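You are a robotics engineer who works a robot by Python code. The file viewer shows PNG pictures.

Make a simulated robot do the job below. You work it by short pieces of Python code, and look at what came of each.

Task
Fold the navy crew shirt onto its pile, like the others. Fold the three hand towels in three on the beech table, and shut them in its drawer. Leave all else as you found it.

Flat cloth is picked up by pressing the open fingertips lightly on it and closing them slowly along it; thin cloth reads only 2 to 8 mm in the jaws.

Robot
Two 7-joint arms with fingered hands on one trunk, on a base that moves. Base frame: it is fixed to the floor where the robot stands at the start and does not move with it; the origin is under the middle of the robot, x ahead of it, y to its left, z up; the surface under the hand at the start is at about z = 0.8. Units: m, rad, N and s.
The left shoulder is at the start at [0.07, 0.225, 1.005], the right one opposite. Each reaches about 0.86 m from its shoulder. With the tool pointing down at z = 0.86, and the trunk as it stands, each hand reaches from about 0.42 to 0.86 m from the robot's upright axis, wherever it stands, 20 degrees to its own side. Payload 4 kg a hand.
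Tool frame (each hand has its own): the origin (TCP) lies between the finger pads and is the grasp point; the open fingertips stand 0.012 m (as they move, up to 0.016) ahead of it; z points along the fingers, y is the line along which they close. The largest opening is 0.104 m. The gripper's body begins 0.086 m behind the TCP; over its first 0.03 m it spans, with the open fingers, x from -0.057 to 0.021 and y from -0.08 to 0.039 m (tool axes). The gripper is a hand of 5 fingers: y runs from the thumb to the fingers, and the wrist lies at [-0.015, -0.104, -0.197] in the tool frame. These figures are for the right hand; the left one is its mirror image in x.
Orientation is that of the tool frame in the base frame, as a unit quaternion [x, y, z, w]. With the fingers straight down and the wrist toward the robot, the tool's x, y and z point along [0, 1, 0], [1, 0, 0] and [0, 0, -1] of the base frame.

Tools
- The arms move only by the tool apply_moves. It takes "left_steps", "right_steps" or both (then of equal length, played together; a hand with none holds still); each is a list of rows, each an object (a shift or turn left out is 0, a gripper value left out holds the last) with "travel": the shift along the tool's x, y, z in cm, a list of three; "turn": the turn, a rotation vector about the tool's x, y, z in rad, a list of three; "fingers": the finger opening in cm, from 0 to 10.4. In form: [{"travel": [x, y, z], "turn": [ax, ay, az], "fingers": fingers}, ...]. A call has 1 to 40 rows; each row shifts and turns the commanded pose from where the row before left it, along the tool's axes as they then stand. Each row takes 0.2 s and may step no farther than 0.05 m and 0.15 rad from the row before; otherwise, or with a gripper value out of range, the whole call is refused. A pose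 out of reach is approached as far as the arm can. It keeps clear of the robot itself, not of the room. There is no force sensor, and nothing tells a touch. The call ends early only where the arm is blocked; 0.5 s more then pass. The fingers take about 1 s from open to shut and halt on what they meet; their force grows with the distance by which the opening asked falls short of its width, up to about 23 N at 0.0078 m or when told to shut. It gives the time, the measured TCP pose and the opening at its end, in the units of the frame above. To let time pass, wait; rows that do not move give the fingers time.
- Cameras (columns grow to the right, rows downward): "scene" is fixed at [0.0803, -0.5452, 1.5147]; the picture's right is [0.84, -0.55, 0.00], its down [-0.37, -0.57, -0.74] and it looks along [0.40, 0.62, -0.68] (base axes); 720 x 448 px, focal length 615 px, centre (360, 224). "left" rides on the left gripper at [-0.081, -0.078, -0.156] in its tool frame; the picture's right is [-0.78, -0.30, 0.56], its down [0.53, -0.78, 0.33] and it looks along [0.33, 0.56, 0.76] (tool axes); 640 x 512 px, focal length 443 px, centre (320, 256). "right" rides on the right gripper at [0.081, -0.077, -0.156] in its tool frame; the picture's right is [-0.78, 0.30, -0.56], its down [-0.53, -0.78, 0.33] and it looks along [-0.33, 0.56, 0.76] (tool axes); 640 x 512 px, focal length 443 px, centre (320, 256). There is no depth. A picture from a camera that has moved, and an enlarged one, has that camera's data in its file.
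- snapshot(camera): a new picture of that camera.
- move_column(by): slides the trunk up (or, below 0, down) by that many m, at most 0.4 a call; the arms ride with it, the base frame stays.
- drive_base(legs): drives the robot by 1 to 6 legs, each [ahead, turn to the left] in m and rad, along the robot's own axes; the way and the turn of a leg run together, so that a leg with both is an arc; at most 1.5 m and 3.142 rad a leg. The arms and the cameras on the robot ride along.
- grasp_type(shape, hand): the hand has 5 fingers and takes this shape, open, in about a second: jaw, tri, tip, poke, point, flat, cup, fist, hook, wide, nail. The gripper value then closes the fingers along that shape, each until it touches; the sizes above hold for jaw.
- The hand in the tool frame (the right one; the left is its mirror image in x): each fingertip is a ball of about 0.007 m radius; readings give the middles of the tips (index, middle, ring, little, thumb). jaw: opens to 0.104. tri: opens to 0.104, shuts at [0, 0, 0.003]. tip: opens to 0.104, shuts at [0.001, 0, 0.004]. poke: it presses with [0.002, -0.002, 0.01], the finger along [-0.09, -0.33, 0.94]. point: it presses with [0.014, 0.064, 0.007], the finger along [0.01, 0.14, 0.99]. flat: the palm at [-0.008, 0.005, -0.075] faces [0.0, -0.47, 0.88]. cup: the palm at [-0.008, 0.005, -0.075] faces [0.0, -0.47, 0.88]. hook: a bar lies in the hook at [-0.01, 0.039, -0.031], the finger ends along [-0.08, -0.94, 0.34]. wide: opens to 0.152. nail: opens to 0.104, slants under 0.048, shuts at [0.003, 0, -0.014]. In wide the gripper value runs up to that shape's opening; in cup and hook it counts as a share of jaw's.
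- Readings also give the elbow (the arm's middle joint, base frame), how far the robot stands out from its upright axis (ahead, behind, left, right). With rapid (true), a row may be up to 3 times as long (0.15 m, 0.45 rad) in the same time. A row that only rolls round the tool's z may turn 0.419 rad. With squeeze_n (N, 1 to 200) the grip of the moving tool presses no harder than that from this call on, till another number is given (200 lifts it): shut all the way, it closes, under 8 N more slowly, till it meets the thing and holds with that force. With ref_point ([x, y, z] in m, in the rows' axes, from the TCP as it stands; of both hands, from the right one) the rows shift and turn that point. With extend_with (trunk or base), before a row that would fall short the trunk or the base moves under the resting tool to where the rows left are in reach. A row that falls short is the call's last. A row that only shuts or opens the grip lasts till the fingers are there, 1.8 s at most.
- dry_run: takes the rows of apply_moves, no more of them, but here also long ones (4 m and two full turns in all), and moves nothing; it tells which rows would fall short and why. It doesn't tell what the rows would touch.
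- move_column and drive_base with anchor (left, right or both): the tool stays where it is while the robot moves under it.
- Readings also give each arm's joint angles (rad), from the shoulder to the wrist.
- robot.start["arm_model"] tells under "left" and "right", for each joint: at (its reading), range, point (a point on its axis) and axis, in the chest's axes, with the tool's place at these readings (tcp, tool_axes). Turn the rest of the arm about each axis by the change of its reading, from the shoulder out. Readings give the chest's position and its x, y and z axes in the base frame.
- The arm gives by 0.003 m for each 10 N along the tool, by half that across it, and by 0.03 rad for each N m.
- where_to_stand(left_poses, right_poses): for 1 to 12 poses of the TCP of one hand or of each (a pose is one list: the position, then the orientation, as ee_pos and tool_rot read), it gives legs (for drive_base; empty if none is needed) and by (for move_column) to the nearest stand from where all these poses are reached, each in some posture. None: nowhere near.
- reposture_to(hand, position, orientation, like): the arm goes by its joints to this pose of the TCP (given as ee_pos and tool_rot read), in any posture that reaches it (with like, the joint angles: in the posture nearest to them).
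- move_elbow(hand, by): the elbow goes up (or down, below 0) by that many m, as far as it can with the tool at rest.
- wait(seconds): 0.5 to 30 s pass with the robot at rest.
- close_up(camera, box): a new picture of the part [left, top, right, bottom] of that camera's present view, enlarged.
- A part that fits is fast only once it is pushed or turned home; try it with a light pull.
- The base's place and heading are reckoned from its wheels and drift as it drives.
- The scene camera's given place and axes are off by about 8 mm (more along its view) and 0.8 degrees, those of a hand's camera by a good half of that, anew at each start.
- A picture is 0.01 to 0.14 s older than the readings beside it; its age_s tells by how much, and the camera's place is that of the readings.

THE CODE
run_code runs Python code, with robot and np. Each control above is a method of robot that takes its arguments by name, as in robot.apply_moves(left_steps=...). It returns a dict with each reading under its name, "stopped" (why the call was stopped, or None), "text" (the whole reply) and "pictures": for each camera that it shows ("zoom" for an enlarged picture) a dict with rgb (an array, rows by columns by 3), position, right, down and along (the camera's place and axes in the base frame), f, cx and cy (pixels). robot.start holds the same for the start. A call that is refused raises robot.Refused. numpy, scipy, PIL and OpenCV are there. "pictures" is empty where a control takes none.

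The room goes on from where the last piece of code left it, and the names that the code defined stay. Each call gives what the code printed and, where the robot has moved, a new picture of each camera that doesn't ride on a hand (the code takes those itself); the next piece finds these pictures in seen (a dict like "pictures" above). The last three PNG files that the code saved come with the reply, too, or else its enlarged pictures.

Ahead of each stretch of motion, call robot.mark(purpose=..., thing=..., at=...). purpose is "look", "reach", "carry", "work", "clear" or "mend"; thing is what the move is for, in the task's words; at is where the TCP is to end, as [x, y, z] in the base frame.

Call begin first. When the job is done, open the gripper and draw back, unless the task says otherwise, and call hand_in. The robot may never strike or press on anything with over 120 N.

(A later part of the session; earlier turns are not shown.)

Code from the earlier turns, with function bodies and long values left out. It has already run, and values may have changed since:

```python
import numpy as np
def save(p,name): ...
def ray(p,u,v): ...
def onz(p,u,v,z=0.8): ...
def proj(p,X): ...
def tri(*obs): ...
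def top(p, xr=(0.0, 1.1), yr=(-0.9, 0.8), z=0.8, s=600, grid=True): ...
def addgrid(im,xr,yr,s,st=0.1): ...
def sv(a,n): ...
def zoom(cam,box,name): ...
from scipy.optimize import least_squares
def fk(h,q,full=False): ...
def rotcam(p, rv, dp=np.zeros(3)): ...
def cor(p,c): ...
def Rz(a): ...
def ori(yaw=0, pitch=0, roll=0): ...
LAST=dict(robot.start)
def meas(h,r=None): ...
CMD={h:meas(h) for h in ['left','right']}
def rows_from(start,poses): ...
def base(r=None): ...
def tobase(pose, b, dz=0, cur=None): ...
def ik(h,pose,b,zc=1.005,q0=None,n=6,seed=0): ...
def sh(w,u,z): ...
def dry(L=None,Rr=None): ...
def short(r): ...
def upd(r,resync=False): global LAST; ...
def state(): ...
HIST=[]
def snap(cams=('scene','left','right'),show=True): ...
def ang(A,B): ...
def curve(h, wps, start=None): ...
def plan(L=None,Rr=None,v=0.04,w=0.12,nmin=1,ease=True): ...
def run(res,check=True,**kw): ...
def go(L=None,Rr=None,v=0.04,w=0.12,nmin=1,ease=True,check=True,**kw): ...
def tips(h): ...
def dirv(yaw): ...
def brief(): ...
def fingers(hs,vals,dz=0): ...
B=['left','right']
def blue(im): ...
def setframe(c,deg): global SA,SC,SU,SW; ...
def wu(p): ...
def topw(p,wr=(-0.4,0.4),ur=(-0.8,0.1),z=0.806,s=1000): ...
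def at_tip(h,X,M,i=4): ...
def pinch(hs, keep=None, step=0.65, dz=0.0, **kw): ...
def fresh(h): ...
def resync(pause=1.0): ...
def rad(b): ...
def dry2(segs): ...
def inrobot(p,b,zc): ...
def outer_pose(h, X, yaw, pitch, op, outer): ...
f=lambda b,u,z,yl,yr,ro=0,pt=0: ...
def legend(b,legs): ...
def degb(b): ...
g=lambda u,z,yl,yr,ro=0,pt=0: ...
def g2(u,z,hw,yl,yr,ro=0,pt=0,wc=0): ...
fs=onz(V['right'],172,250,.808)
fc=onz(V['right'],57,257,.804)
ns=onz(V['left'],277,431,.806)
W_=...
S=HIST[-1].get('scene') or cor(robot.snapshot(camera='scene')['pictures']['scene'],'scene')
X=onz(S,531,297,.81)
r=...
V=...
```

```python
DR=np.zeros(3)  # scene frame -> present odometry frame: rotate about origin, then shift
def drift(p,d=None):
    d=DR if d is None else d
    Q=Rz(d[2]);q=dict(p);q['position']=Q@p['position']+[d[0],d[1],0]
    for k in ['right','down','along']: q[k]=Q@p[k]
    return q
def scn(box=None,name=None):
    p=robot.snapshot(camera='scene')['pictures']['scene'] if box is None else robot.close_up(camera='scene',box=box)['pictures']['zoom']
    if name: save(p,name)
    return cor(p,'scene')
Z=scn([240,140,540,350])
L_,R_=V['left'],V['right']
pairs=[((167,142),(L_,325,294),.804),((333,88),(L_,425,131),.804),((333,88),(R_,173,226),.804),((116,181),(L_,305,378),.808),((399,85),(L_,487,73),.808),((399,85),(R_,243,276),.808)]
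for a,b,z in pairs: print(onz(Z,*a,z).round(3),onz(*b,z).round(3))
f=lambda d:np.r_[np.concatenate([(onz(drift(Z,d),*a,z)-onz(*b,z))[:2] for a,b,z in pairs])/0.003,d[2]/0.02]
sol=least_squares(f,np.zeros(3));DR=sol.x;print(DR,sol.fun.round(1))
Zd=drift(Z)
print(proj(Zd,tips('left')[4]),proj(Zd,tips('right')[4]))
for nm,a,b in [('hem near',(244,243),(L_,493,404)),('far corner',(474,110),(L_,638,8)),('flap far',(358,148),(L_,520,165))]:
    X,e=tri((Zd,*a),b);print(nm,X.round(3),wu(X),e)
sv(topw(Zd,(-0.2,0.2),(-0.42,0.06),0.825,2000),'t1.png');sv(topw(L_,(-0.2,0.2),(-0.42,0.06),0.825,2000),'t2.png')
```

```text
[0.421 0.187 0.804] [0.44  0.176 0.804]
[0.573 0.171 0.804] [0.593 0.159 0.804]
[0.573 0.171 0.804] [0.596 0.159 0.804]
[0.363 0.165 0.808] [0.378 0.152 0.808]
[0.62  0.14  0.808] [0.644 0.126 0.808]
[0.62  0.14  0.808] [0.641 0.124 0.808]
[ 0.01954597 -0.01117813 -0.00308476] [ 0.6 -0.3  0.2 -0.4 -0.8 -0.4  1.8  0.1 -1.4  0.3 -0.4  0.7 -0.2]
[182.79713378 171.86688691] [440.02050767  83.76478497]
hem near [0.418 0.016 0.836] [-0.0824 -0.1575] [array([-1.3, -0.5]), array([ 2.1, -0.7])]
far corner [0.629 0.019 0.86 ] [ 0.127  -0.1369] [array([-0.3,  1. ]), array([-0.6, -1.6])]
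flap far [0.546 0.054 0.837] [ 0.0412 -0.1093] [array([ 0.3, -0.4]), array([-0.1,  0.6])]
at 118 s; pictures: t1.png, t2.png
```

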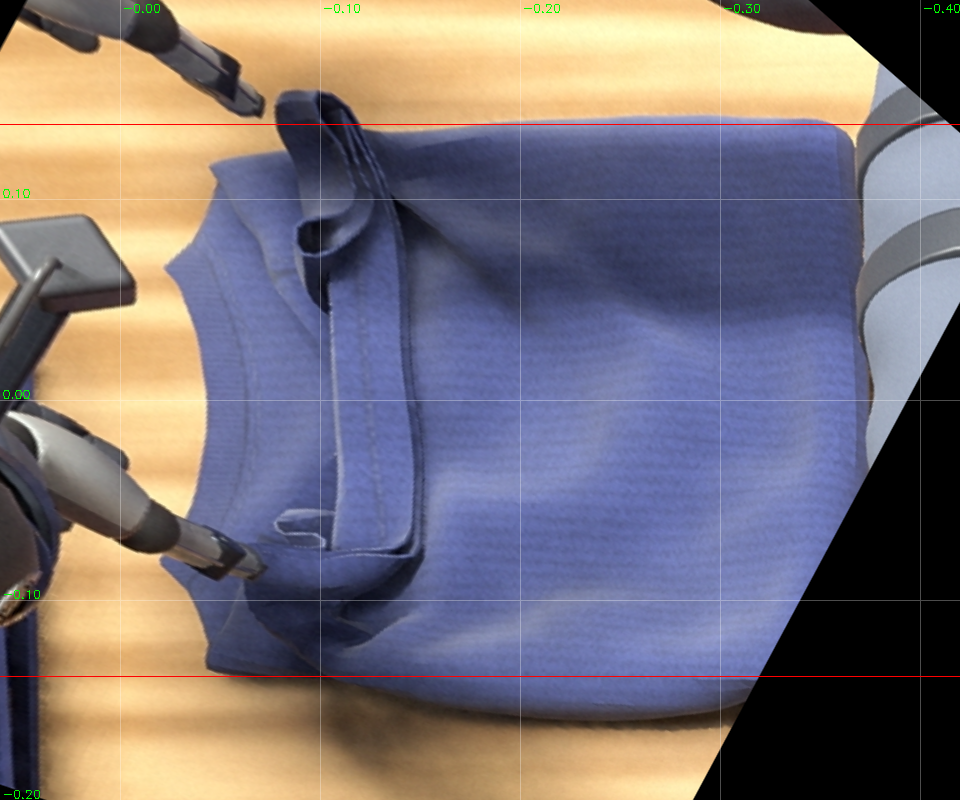

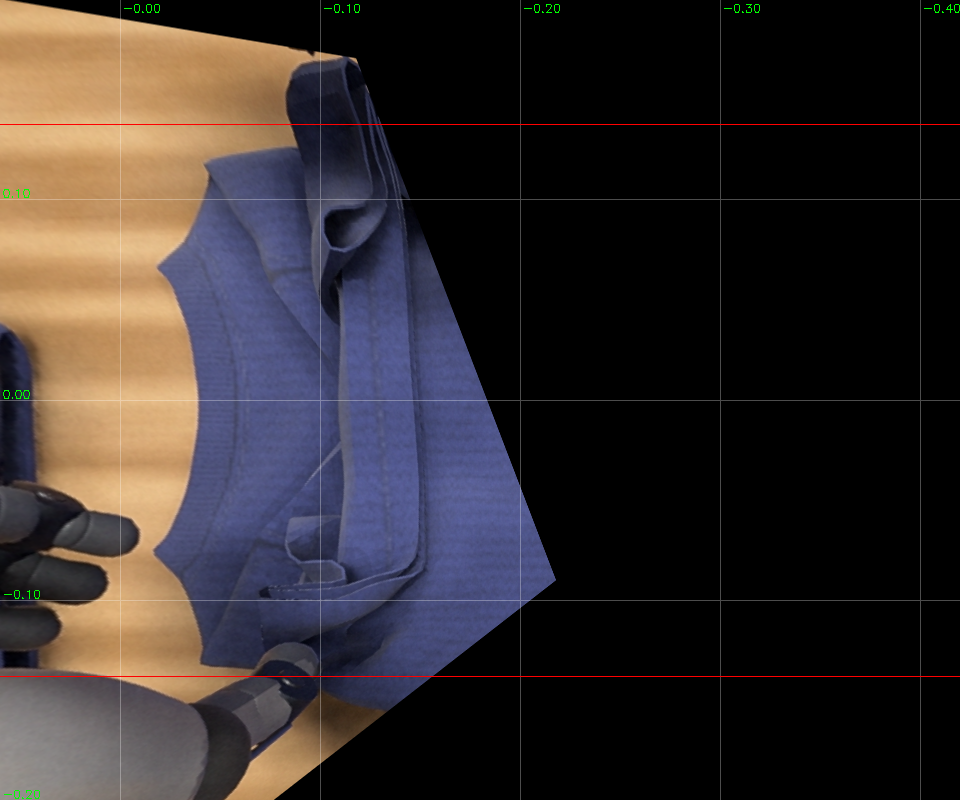

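```python
robot.mark(purpose='work',thing='navy crew shirt (smooth the hem forward)',at=sh(-0.085,-0.03,0.85).tolist())
ML=ori(58,22);MR=ori(75,22)
def th(h,w,u,z,M): return (at_tip(h,sh(w,u,z),M),M)
r=go([th('left',-0.08,-0.175,0.875,ML),th('left',-0.075,-0.182,0.838,ML),th('left',-0.078,-0.125,0.834,ML),th('left',-0.085,-0.055,0.830,ML),th('left',-0.09,-0.045,0.875,ori(66,12))],
     [th('right',0.092,-0.172,0.885,MR),th('right',0.088,-0.178,0.843,MR),th('right',0.09,-0.125,0.838,MR),th('right',0.092,-0.055,0.831,MR),th('right',0.095,-0.045,0.875,ori(78,12))],v=0.025)
state()
if r: V=snap(('left','right'));zoom('scene',[240,140,540,350],'z1.png')
```

```text
left pos [0.4327 0.1587 0.8846] err [-1.1  0.3 -0. ] rerr [-0.     0.002 -0.   ] w 0.0492 q [ 1.38 -0.11 -1.46  1.14  0.5  -1.53  1.48] elb [0.061, 0.115, 1.049]
right pos [0.6115 0.1439 0.885 ] err [ 0.1 -0.1  0.1] rerr [ 0.    -0.     0.002] w 0.0488 q [ 1.27  0.65 -1.14  1.06  1.35 -0.82 -0.15] elb [0.481, -0.287, 1.034]
base [-0.0465, -0.2967, 0.907] chest [-0.0467, -0.2967, 1.108] t 122.9
at 123 s; pictures: scene, left.png, right.png, z1.png
```

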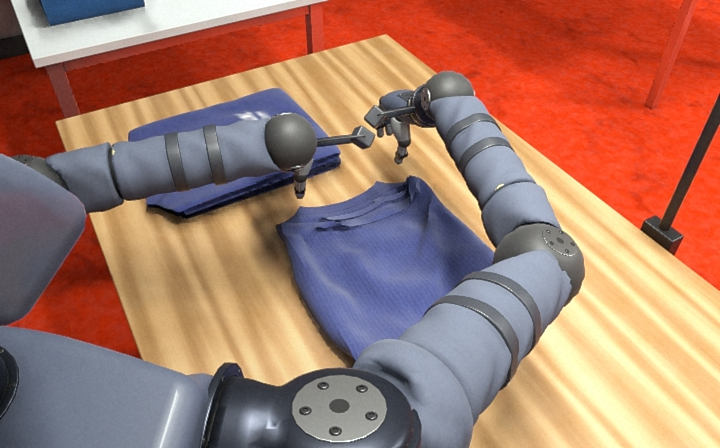

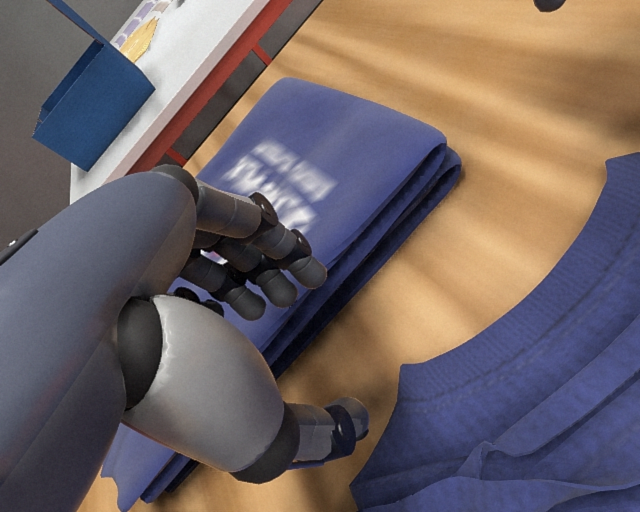

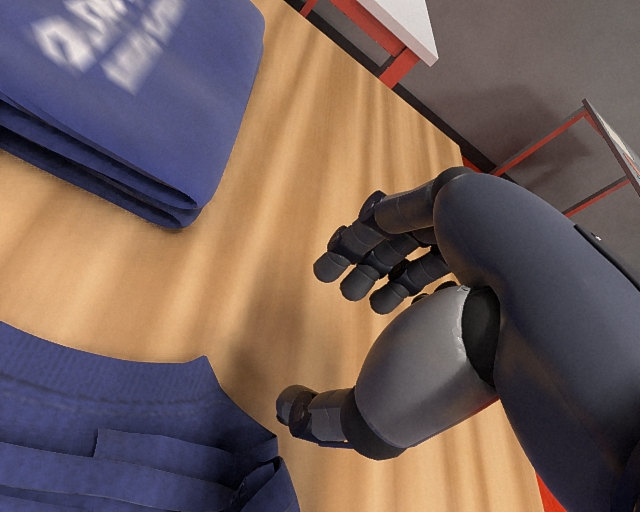

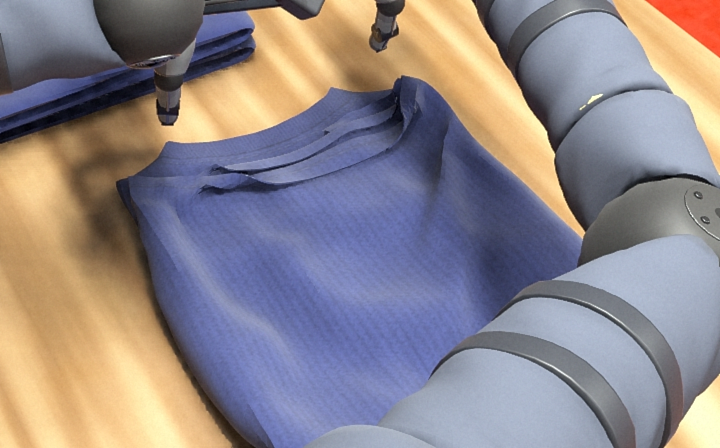

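```python
Zd=drift(scn([260,150,460,275],'z1.png'))
sv(topw(drift(scn([240,140,540,350])),(-0.2,0.2),(-0.42,0.06),0.815,2000),'t1.png')
zoom('right',[130,330,350,506],'z2.png')
L_,R_=V['left'],V['right'];PS=drift(scn([110,70,360,230]))
print('pile far right top',tri((L_,446,141),(R_,198,203),(PS,654,233)))
print('pile far left',tri((L_,283,78),(PS,480,50)))
print('pile shoulder R',tri((L_,122,511),(PS,207,398)),'collar',tri((L_,101,476),(PS,113,376)))
print([ (k,wu(onz(p,*uv,z))) for k,p,uv,z in [('near collar',L_,(401,365),.804),('near sh',L_,(350,485),.808),('far collar',R_,(205,355),.804),('far sh',R_,(277,437),.81)]])
```

```text
pile far right top (array([0.56507765, 0.23987572, 0.82830684]), [array([-0.4,  0.6]), array([0.2, 0.2]), array([ 0.3, -0.5])])
pile far left (array([0.5769897 , 0.50865528, 0.83143751]), [array([-0.1,  2.4]), array([ 1.9, -2.8])])
pile shoulder R (array([0.25404613, 0.23508939, 0.84095391]), [array([2.6, 2.2]), array([-1.5, -3.6])]) collar (array([0.21719626, 0.30250486, 0.82468951]), [array([0.7, 0.7]), array([-0.5, -1.3])])
[('near collar', array([-0.0753,  0.0025])), ('near sh', array([-0.1358, -0.0286])), ('far collar', array([0.0817, 0.0023])), ('far sh', array([ 0.1306, -0.0299]))]
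at 123 s; pictures: z1.png, t1.png, z2.png
```

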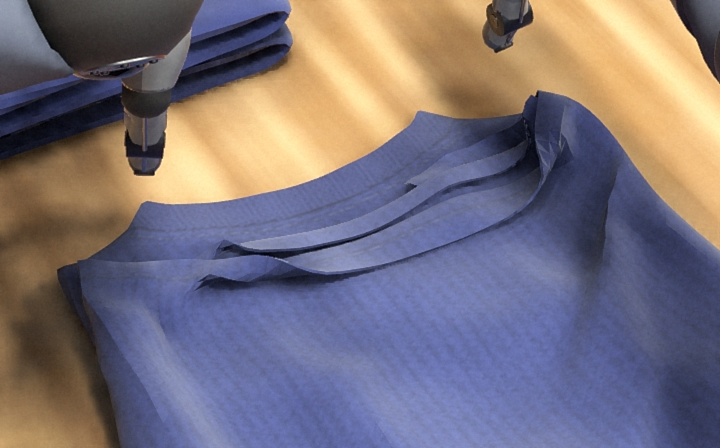

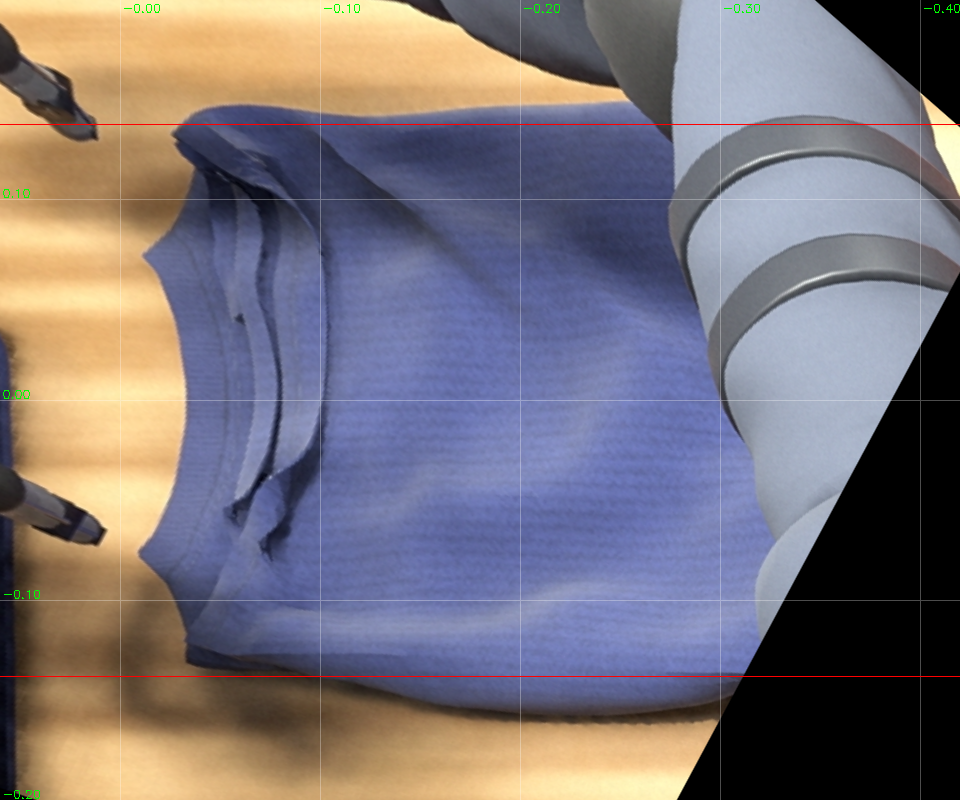

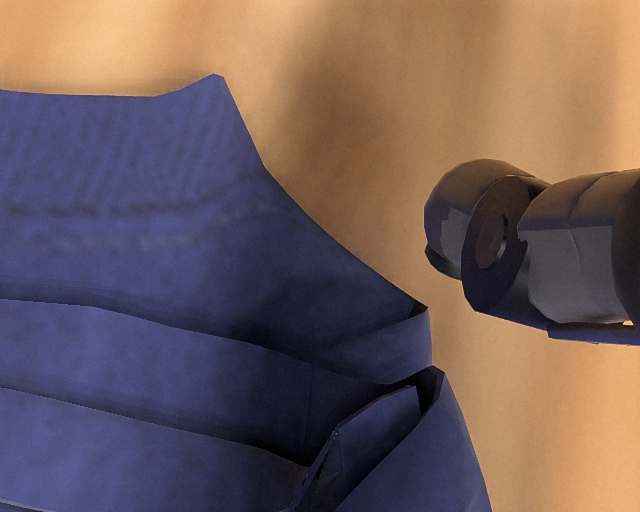

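```python
robot.mark(purpose='reach',thing='navy crew shirt (both shoulders with the hem)',at=sh(-0.107,-0.045,0.818).tolist())
pL,ML=outer_pose('left',sh(-0.110,-0.010,0.806),80,-12,6,'fingers')
pR,MR=outer_pose('right',sh(0.108,-0.010,0.806),90,-12,6,'fingers')
print(wu(pL),wu(pR),pL,pR)
r=go([(pL+[0,0,0.04],ML,6.0),(pL,ML,6.0)],[(pR+[0,0,0.045],MR,6.0),(pR,MR,6.0)],v=0.02);brief()
if r: V=snap(('left','right'));zoom('scene',[260,130,460,255],'z1.png')
```

```text
[-0.1106 -0.0454] [ 0.1086 -0.0454] [0.3998761  0.1304094  0.81780095] [0.61821747 0.111307   0.81780095]
l cmdz 0.8178 err [-1.4  0.2  2.3] rerr [ 5.  3. -1.] w 0.0595 tipz [0.8014 0.8007 0.8057 0.8177] tooltipz [4.2 5.  0.  3.2]
r cmdz 0.8178 err [-0.  -0.   2.1] rerr [ 7. -4.  0.] w 0.0589 tipz [0.8018 0.8013 0.8062 0.8182] tooltipz [ 3.7  4.4 -0.6  2.3]
at 125 s; pictures: scene, left.png, right.png, z1.png
```

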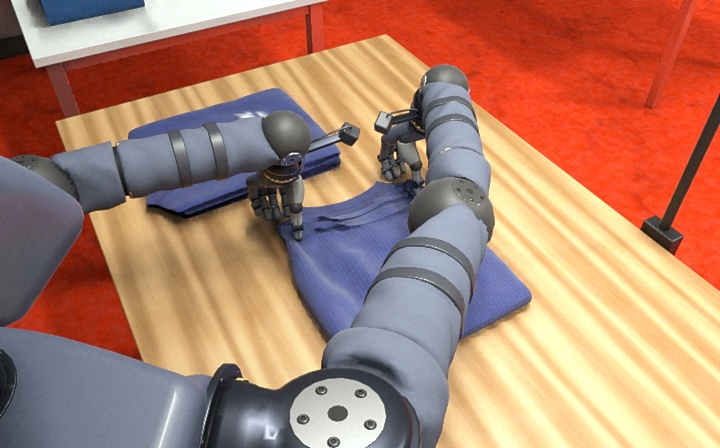

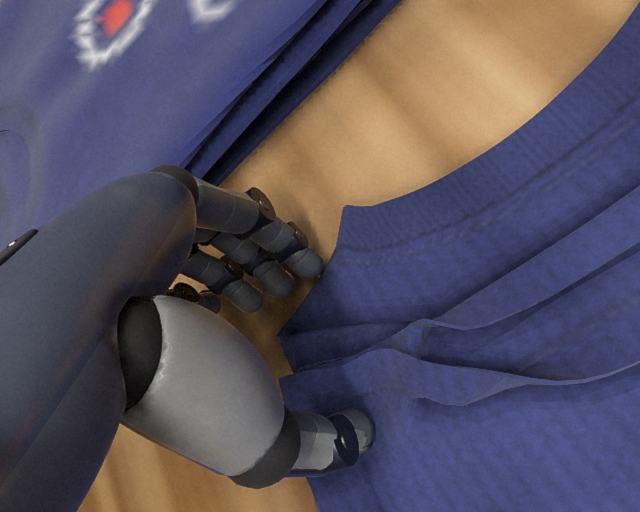

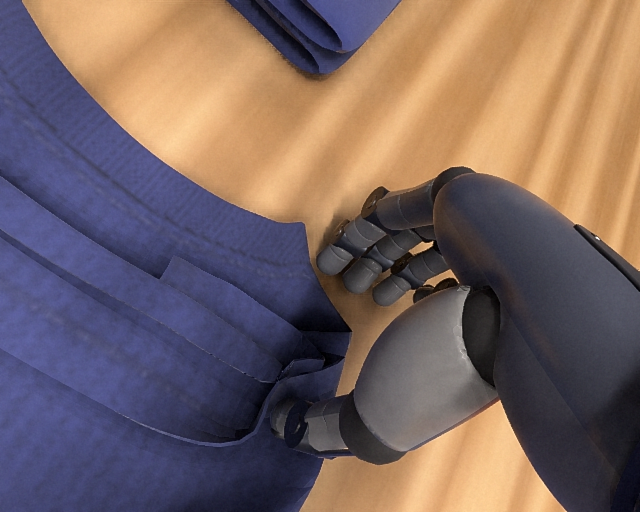

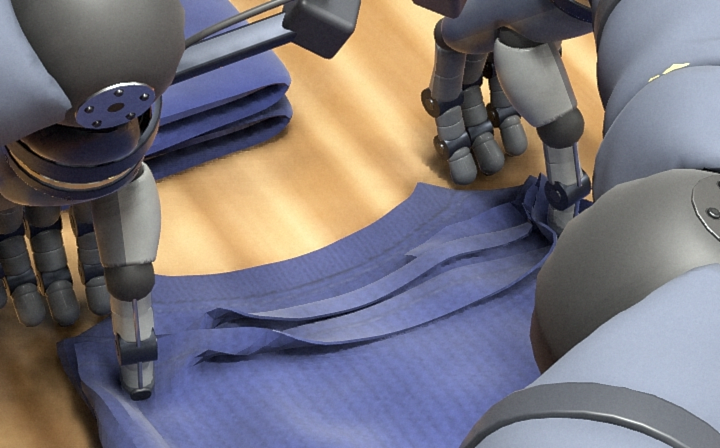

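```python
robot.mark(purpose='carry',thing='navy crew shirt',at=[0.245,0.49,0.85])
pinch(B,{'left':-0.7,'right':-0.7},dz=-0.0035);brief()
print(wu(CMD['left'][0]),wu(CMD['right'][0]))
V=snap(show=False);zoom('left',[200,200,500,440],'z1.png');zoom('right',[140,200,440,440],'z2.png');zoom('scene',[260,130,460,255],'z3.png')
```

```text
l cmdz 0.8143 err [-2.1  0.7  1.7] rerr [1. 4. 1.] w 0.0050 tipz [0.8025 0.8042 0.8076 0.8104] tooltipz [ 4.3  3.3  0.4 -1.4]
r cmdz 0.8143 err [-0.5  0.2  2.7] rerr [ 5. -4.  0.] w 0.0067 tipz [0.8038 0.803  0.808  0.8102] tooltipz [4.  4.9 0.9 0.2]
[-0.1122 -0.0642] [ 0.1102 -0.0642]
at 129 s; pictures: scene, z1.png, z2.png, z3.png
```

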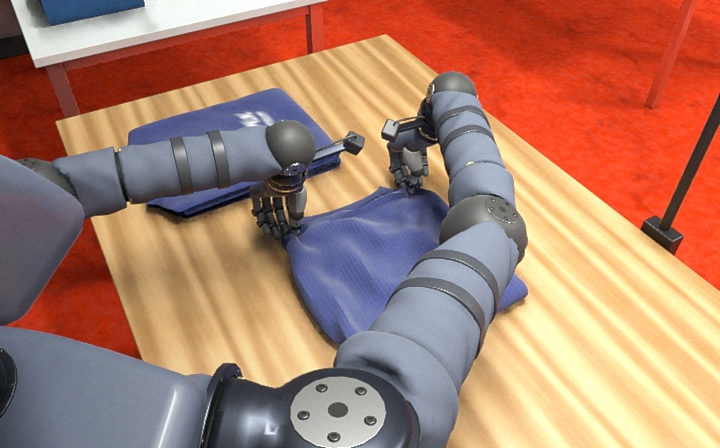

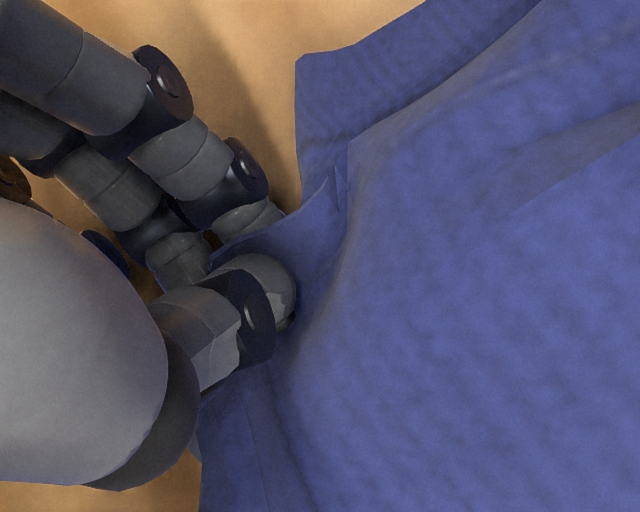

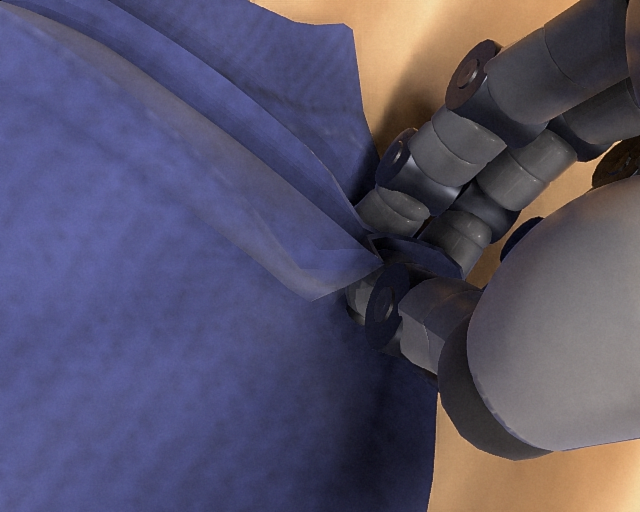

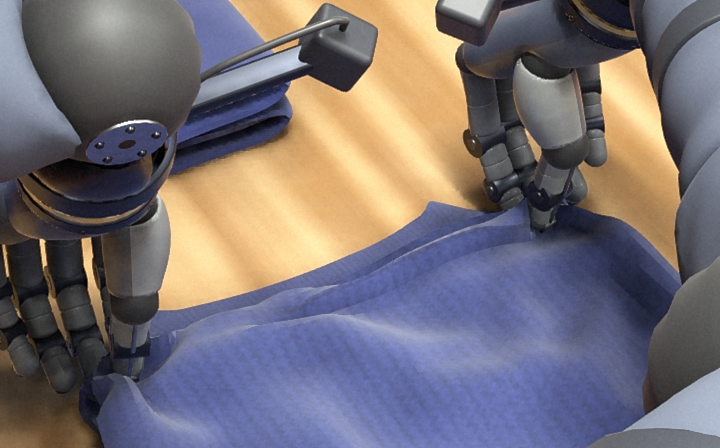

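```python
r=go([(sh(-0.112,-0.072,0.865),ori(80,-4))],[(sh(0.110,-0.072,0.865),ori(90,-4))],v=0.015);brief()
V=snap(('left','right'));zoom('scene',[260,130,460,255],'z3.png')
```

```text
l cmdz 0.8650 err [-1.7 -0.3  0.5] rerr [-2.  8.  2.] w 0.0013 tipz [0.8541 0.8553 0.8576 0.8583] tooltipz [3.7 2.8 0.9 0.2]
r cmdz 0.8650 err [ 0.6 -0.6  0. ] rerr [-0. -2.  0.] w 0.0034 tipz [0.8532 0.855  0.8572 0.8579] tooltipz [4.  2.4 0.6 0.2]
at 131 s; pictures: scene, left.png, right.png, z3.png
```

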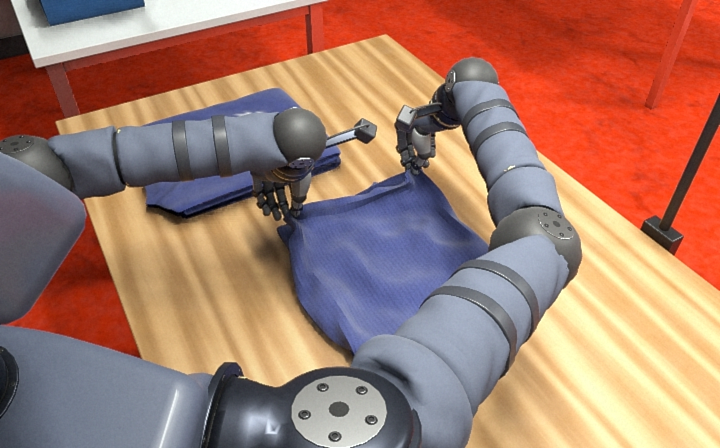

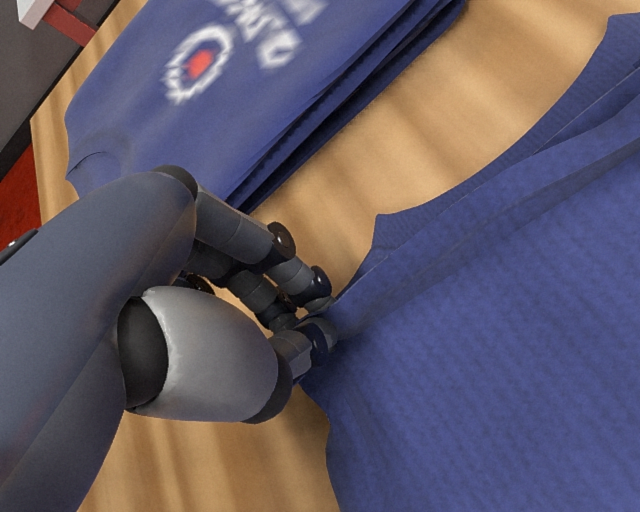

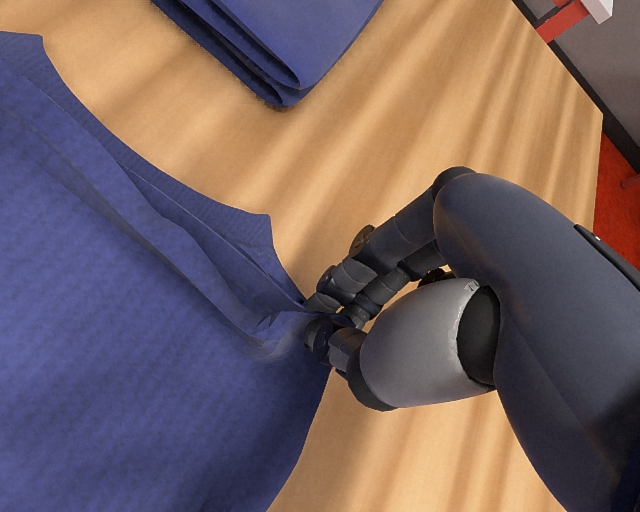

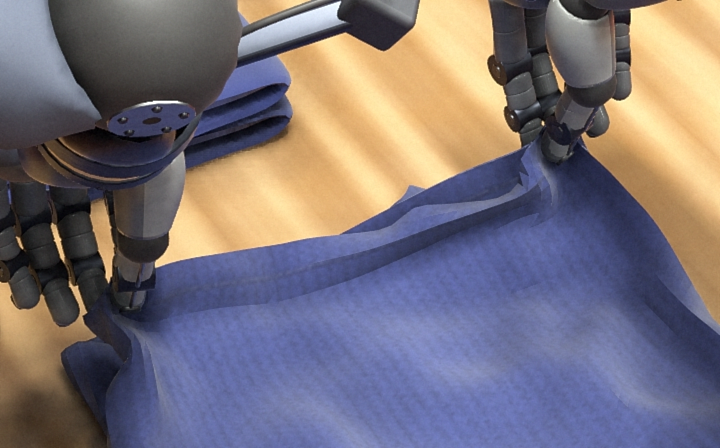

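```python
L_,R_=V['left'],V['right'];Z=drift(scn([260,130,460,255]))
print([(k,wu(onz(p,*uv,z))) for k,p,uv,z in [('near collar',L_,(376,214),.804),('near edge',L_,(345,292),.804),('far collar',L_,(610,14),.804),('far collar',R_,(270,214),.804),('far edge',R_,(300,298),.804),('near collar',R_,(42,36),.804),('near sh',Z,(62,352),.808)]])
print(tri((L_,376,214),(R_,42,36)),tri((L_,610,14),(R_,270,214)))
```

```text
[('near collar', array([-0.0756, -0.0012])), ('near edge', array([-0.1164, -0.03  ])), ('far collar', array([0.0772, 0.0032])), ('far collar', array([0.0757, 0.0018])), ('far edge', array([ 0.118, -0.031])), ('near collar', array([-0.0698, -0.0016])), ('near sh', array([-0.1302, -0.0337]))]
(array([0.43645299, 0.18371916, 0.78518197]), [array([0.2, 0.2]), array([ 0.2, -0.2])]) (array([0.58881451, 0.15948631, 0.80771174]), [array([0.7, 0.9]), array([ 0.7, -0.7])])
at 131 s; pictures: 302_zoom.png
```

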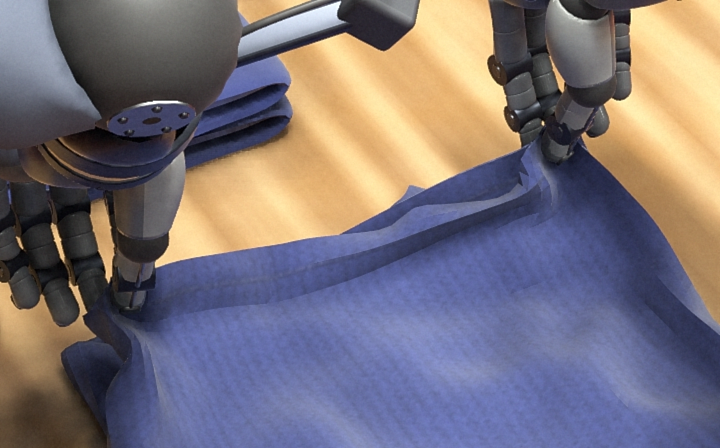

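```python
robot.mark(purpose='mend',thing='navy crew shirt (pinch shoulders and hem again)',at=sh(-0.11,-0.047,0.813).tolist())
pL,ML=outer_pose('left',sh(-0.112,-0.013,0.8055),80,-5,5.5,'fingers')
pR,MR=outer_pose('right',sh(0.110,-0.013,0.8055),90,-5,5.5,'fingers')
print(pL,pR,wu(pL))
r=go([(sh(-0.112,-0.060,0.828),ML,1e-3)],[(sh(0.110,-0.060,0.828),MR,1e-3)],v=0.015)
if r: r=go([(pL+[0,0,0.016],ML,5.5)],[(pR+[0,0,0.016],MR,5.5)],nmin=4)
if r: r=go([(pL,ML,5.5)],[(pR,MR,5.5)],nmin=3)
brief()
if r: V=snap(('left','right'));zoom('scene',[260,130,460,255],'z1.png')
```

```text
[0.39785069 0.12889071 0.81269089] [0.61994839 0.10945967 0.81269089] [-0.1125 -0.0471]
l cmdz 0.8127 err [-1.8  0.3  2.8] rerr [1. 0. 2.] w 0.0526 tipz [0.8012 0.801  0.8057 0.808 ] tooltipz [ 4.4  4.6 -0.2  3.5]
r cmdz 0.8127 err [ 0.3 -0.7  3.3] rerr [-3.  0.  0.] w 0.0534 tipz [0.8023 0.8011 0.8055 0.8093] tooltipz [3.6 4.9 0.3 3. ]
at 135 s; pictures: scene, left.png, right.png, z1.png
```

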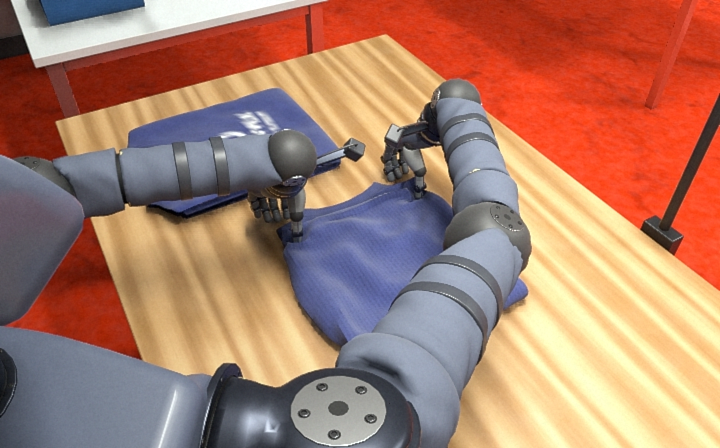

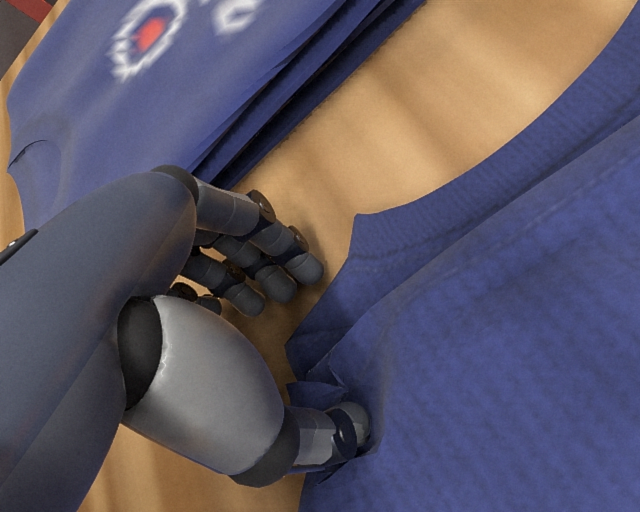

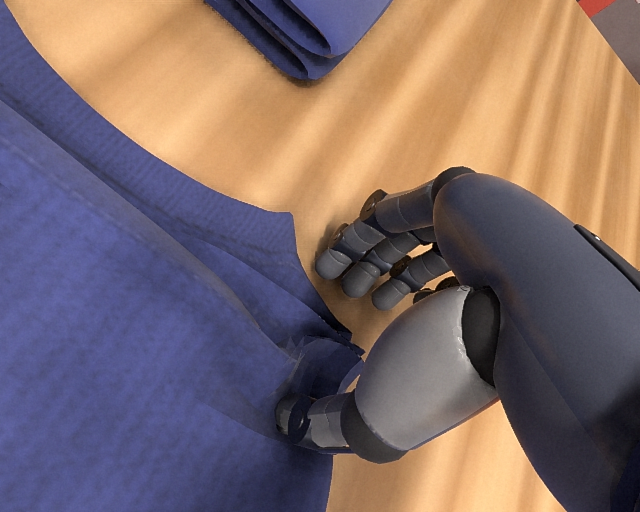

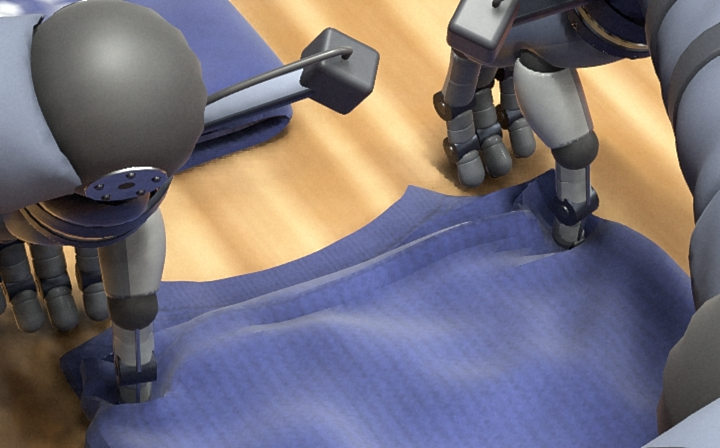

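```python
pL,ML=outer_pose('left',sh(-0.112,-0.013,0.8055),80,-2.5,5.5,'fingers')
pR,MR=outer_pose('right',sh(0.110,-0.013,0.8055),90,-2.5,5.5,'fingers')
r=go([(pL,ML)],[(pR,MR)],nmin=2);brief()
```

```text
l cmdz 0.8112 err [-1.7 -0.6  4.9] rerr [-2.  2.  2.] w 0.0541 tipz [0.8031 0.8029 0.8077 0.8072] tooltipz [ 4.4  4.6 -0.2  3.5]
r cmdz 0.8112 err [ 0.3 -0.9  5.6] rerr [-4. -6.  0.] w 0.0548 tipz [0.8045 0.8034 0.808  0.8085] tooltipz [3.6 4.9 0.3 3. ]
at 136 s; pictures: scene
```

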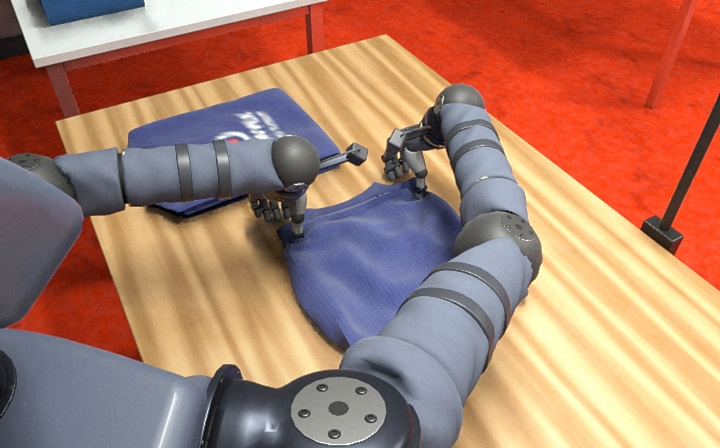

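```python
pL,ML=outer_pose('left',sh(-0.112,-0.013,0.8050),80,-4.7,5.5,'fingers')
pR,MR=outer_pose('right',sh(0.110,-0.013,0.8050),90,-5.3,5.5,'fingers')
res={}
for h,p,M in [('left',pL,ML),('right',pR,MR)]:
    y=M[:,1].copy();y[2]=0;y/=np.linalg.norm(y);n=9
    res[h]=[(p,M,None)]+[(p-0.9*y*min(5.5*i/n,4.6)/200+[0,0,-0.002*i/n],M,5.5*(1-i/n)) for i in range(1,n+1)]
    res[h].append((res[h][-1][0],M,None))
run(res,check=False);brief()
V=snap(show=False);zoom('left',[200,200,500,440],'z1.png');zoom('right',[140,200,440,440],'z2.png');zoom('scene',[260,130,460,255],'z3.png')
```

```text
l cmdz 0.8100 err [-1.5  1.   5.2] rerr [ 3. -3.  2.] w 0.0117 tipz [0.803  0.8031 0.8077 0.8093] tooltipz [ 4.1  4.  -0.1 -0.8]
r cmdz 0.8104 err [-0.5 -0.1  6.7] rerr [ 6. -6. -2.] w 0.0061 tipz [0.8048 0.8058 0.8102 0.8098] tooltipz [ 4.6  3.6 -0.3  1.1]
at 139 s; pictures: scene, z1.png, z2.png, z3.png
```

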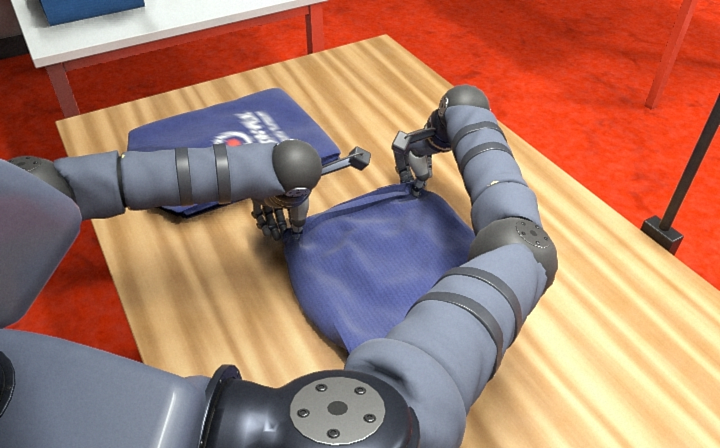

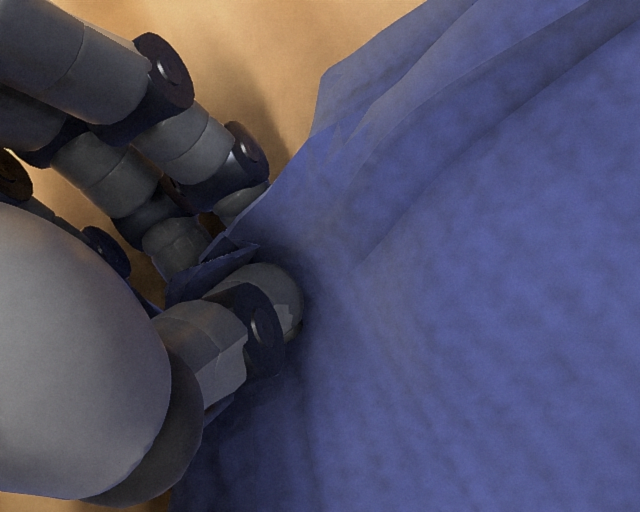

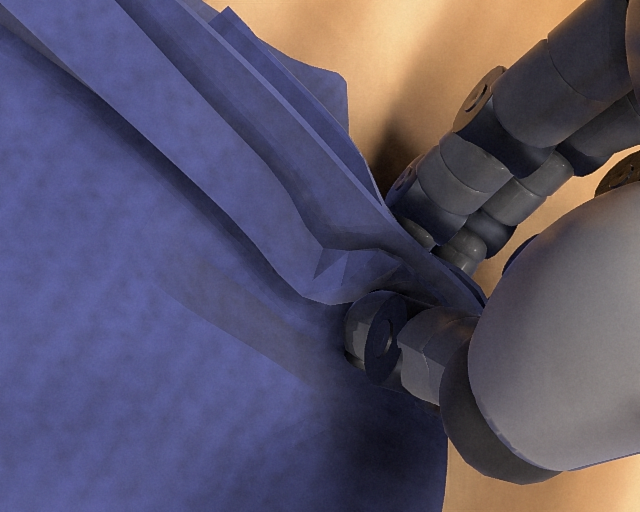

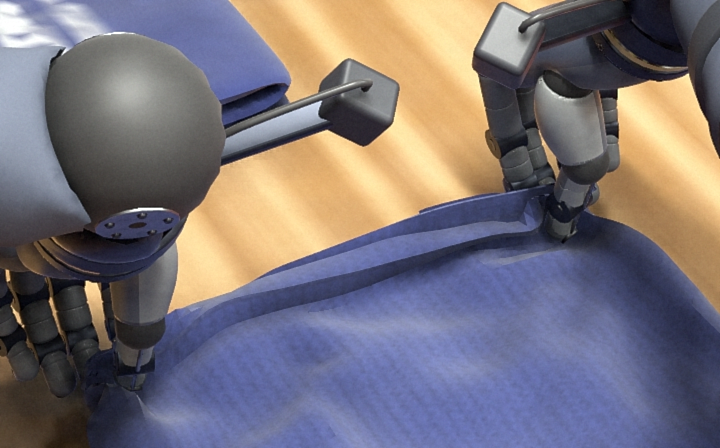

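```python
zr=robot.close_up(camera='right',box=[140,200,440,440])['pictures']['zoom'];zl=robot.close_up(camera='left',box=[200,200,500,440])['pictures']['zoom']
print(wu(onz(zr,345,77,.804)),wu(onz(zl,325,68,.806)),wu(CMD['left'][0]),wu(CMD['right'][0]))
r=go([(CMD['left'][0]+[0,0,0.045],None)],[(CMD['right'][0]+[0,0,0.045],None)],v=0.015);brief()
V=snap(('left','right'));zoom('scene',[260,130,460,255],'z3.png')
```

```text
[ 0.0864 -0.0242] [-0.0832 -0.0288] [-0.1143 -0.0677] [ 0.1123 -0.0677]
l cmdz 0.8550 err [-1.  -0.1  0.9] rerr [-2.  1.  2.] w 0.0046 tipz [0.8431 0.8431 0.8482 0.8491] tooltipz [4.8 4.8 0.3 0.1]
r cmdz 0.8554 err [ 0.4 -0.4 -0.1] rerr [ 0. -0. -2.] w 0.0008 tipz [0.8433 0.8432 0.8468 0.8469] tooltipz [4.5 4.3 1.5 2.3]
at 141 s; pictures: scene, left.png, right.png, z3.png
```

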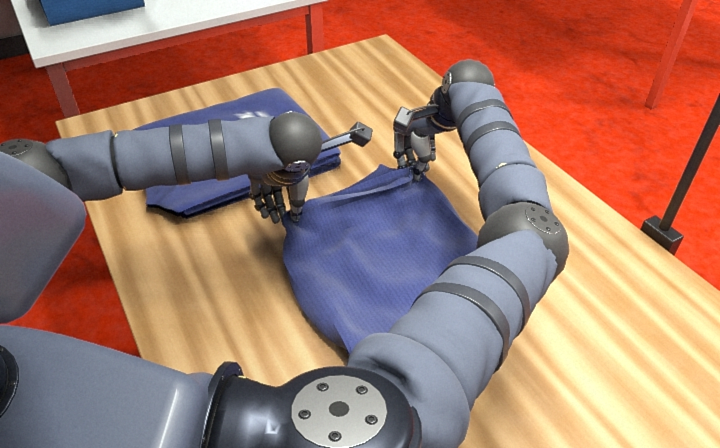

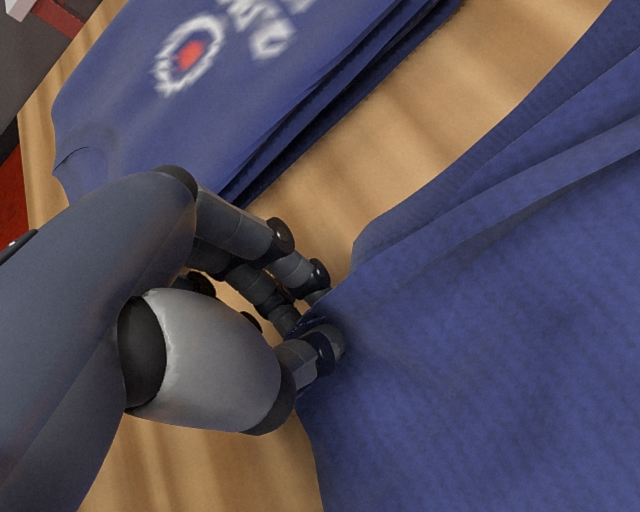

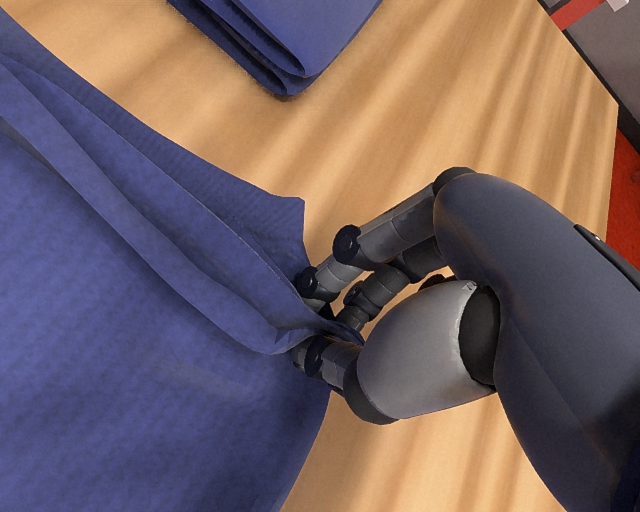

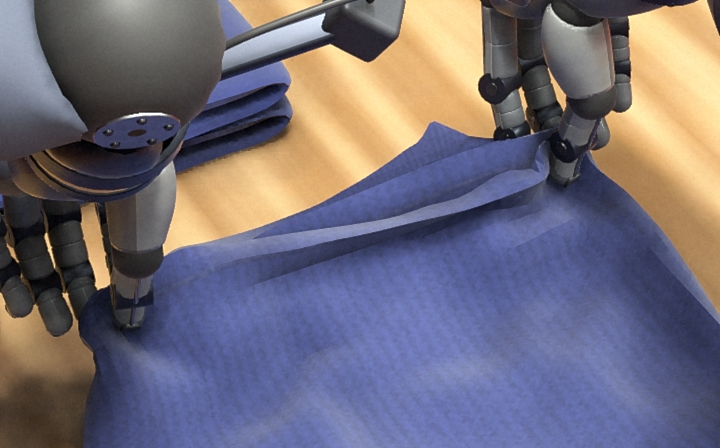

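```python
print(LAST['left_fingertips'],LAST['right_fingertips'])
zoom('left',[240,240,400,400],'z1.png');zoom('right',[240,240,400,400],'z2.png');zoom('scene',[370,140,450,200],'z3.png')
print(tri((V['right'],305,198),(drift(scn([260,130,460,255])),433,123)))
```

```text
[[-0.0088, 0.0123, 0.0048], [0.0111, 0.0122, 0.0048], [0.028, 0.0045, 0.0003], [0.0425, 0.006, -0.0123], [-0.0023, -0.0033, 0.0001]] [[0.0132, 0.0053, 0.0045], [-0.0114, 0.0092, 0.0043], [-0.0268, 0.0004, 0.0015], [-0.0427, 0.0016, -0.0124], [0.0009, -0.0102, 0.0023]]
(array([0.58905307, 0.14396162, 0.85385927]), [array([-0. ,  0.7]), array([-0.6, -0.6])])
at 141 s; pictures: z1.png, z2.png, z3.png
```

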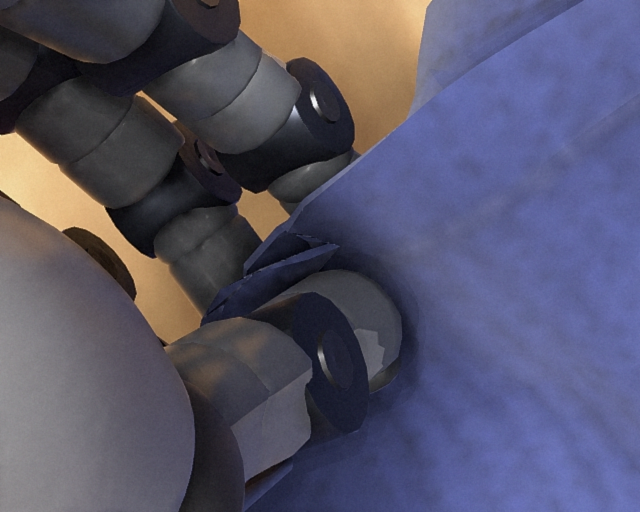

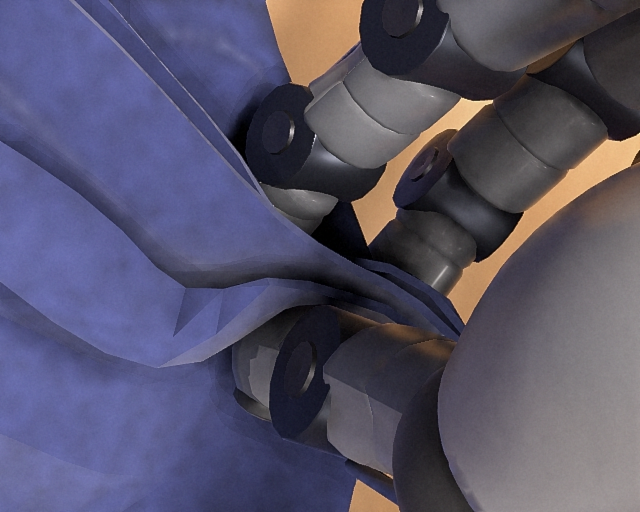

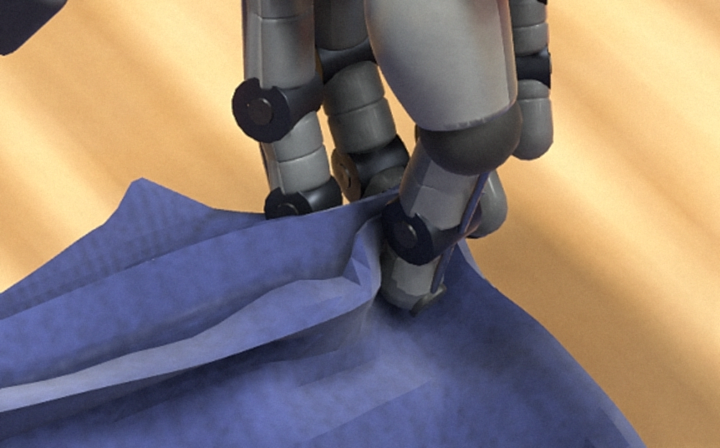

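```python
robot.mark(purpose='carry',thing='navy crew shirt',at=[0.245,0.49,0.85])
def pair(c,yaw,hw,pt,toe=0):
    c=np.array(c,float);l=dirv(yaw+90)
    return (c+hw*l,ori(yaw-toe,pt)),(c-hw*l,ori(yaw+toe,pt))
HW=0.1135
W_=[pair(sh(0,-0.085,0.93),85,HW,5,4),pair(sh(-0.01,-0.11,1.05),83,HW,20,4),pair(sh(-0.03,-0.115,1.14),79,HW,32,4),pair(sh(-0.07,-0.09,1.19),72,HW,40,4)]
r=go([w[0] for w in W_],[w[1] for w in W_],v=0.025);state()
if r: V=snap(('left','right'))
```

```text
left pos [0.3279 0.1181 1.1902] err [-0.6  0.6  0.2] rerr [-0.002 -0.001  0.   ] w 0.004 q [ 2.19  0.07 -1.66  1.71  0.88 -1.82  1.76] elb [-0.016, 0.111, 1.3]
right pos [0.5442 0.0476 1.19  ] err [-0.2  0.2  0. ] rerr [-0.001 -0.001  0.001] w 0.0 q [ 1.48  1.06 -0.91  1.77  1.26 -0.85  0.33] elb [0.502, -0.417, 1.105]
base [-0.0465, -0.2967, 0.907] chest [-0.0469, -0.2964, 1.1087] t 145.3
at 147 s; pictures: scene, left.png, right.png
```

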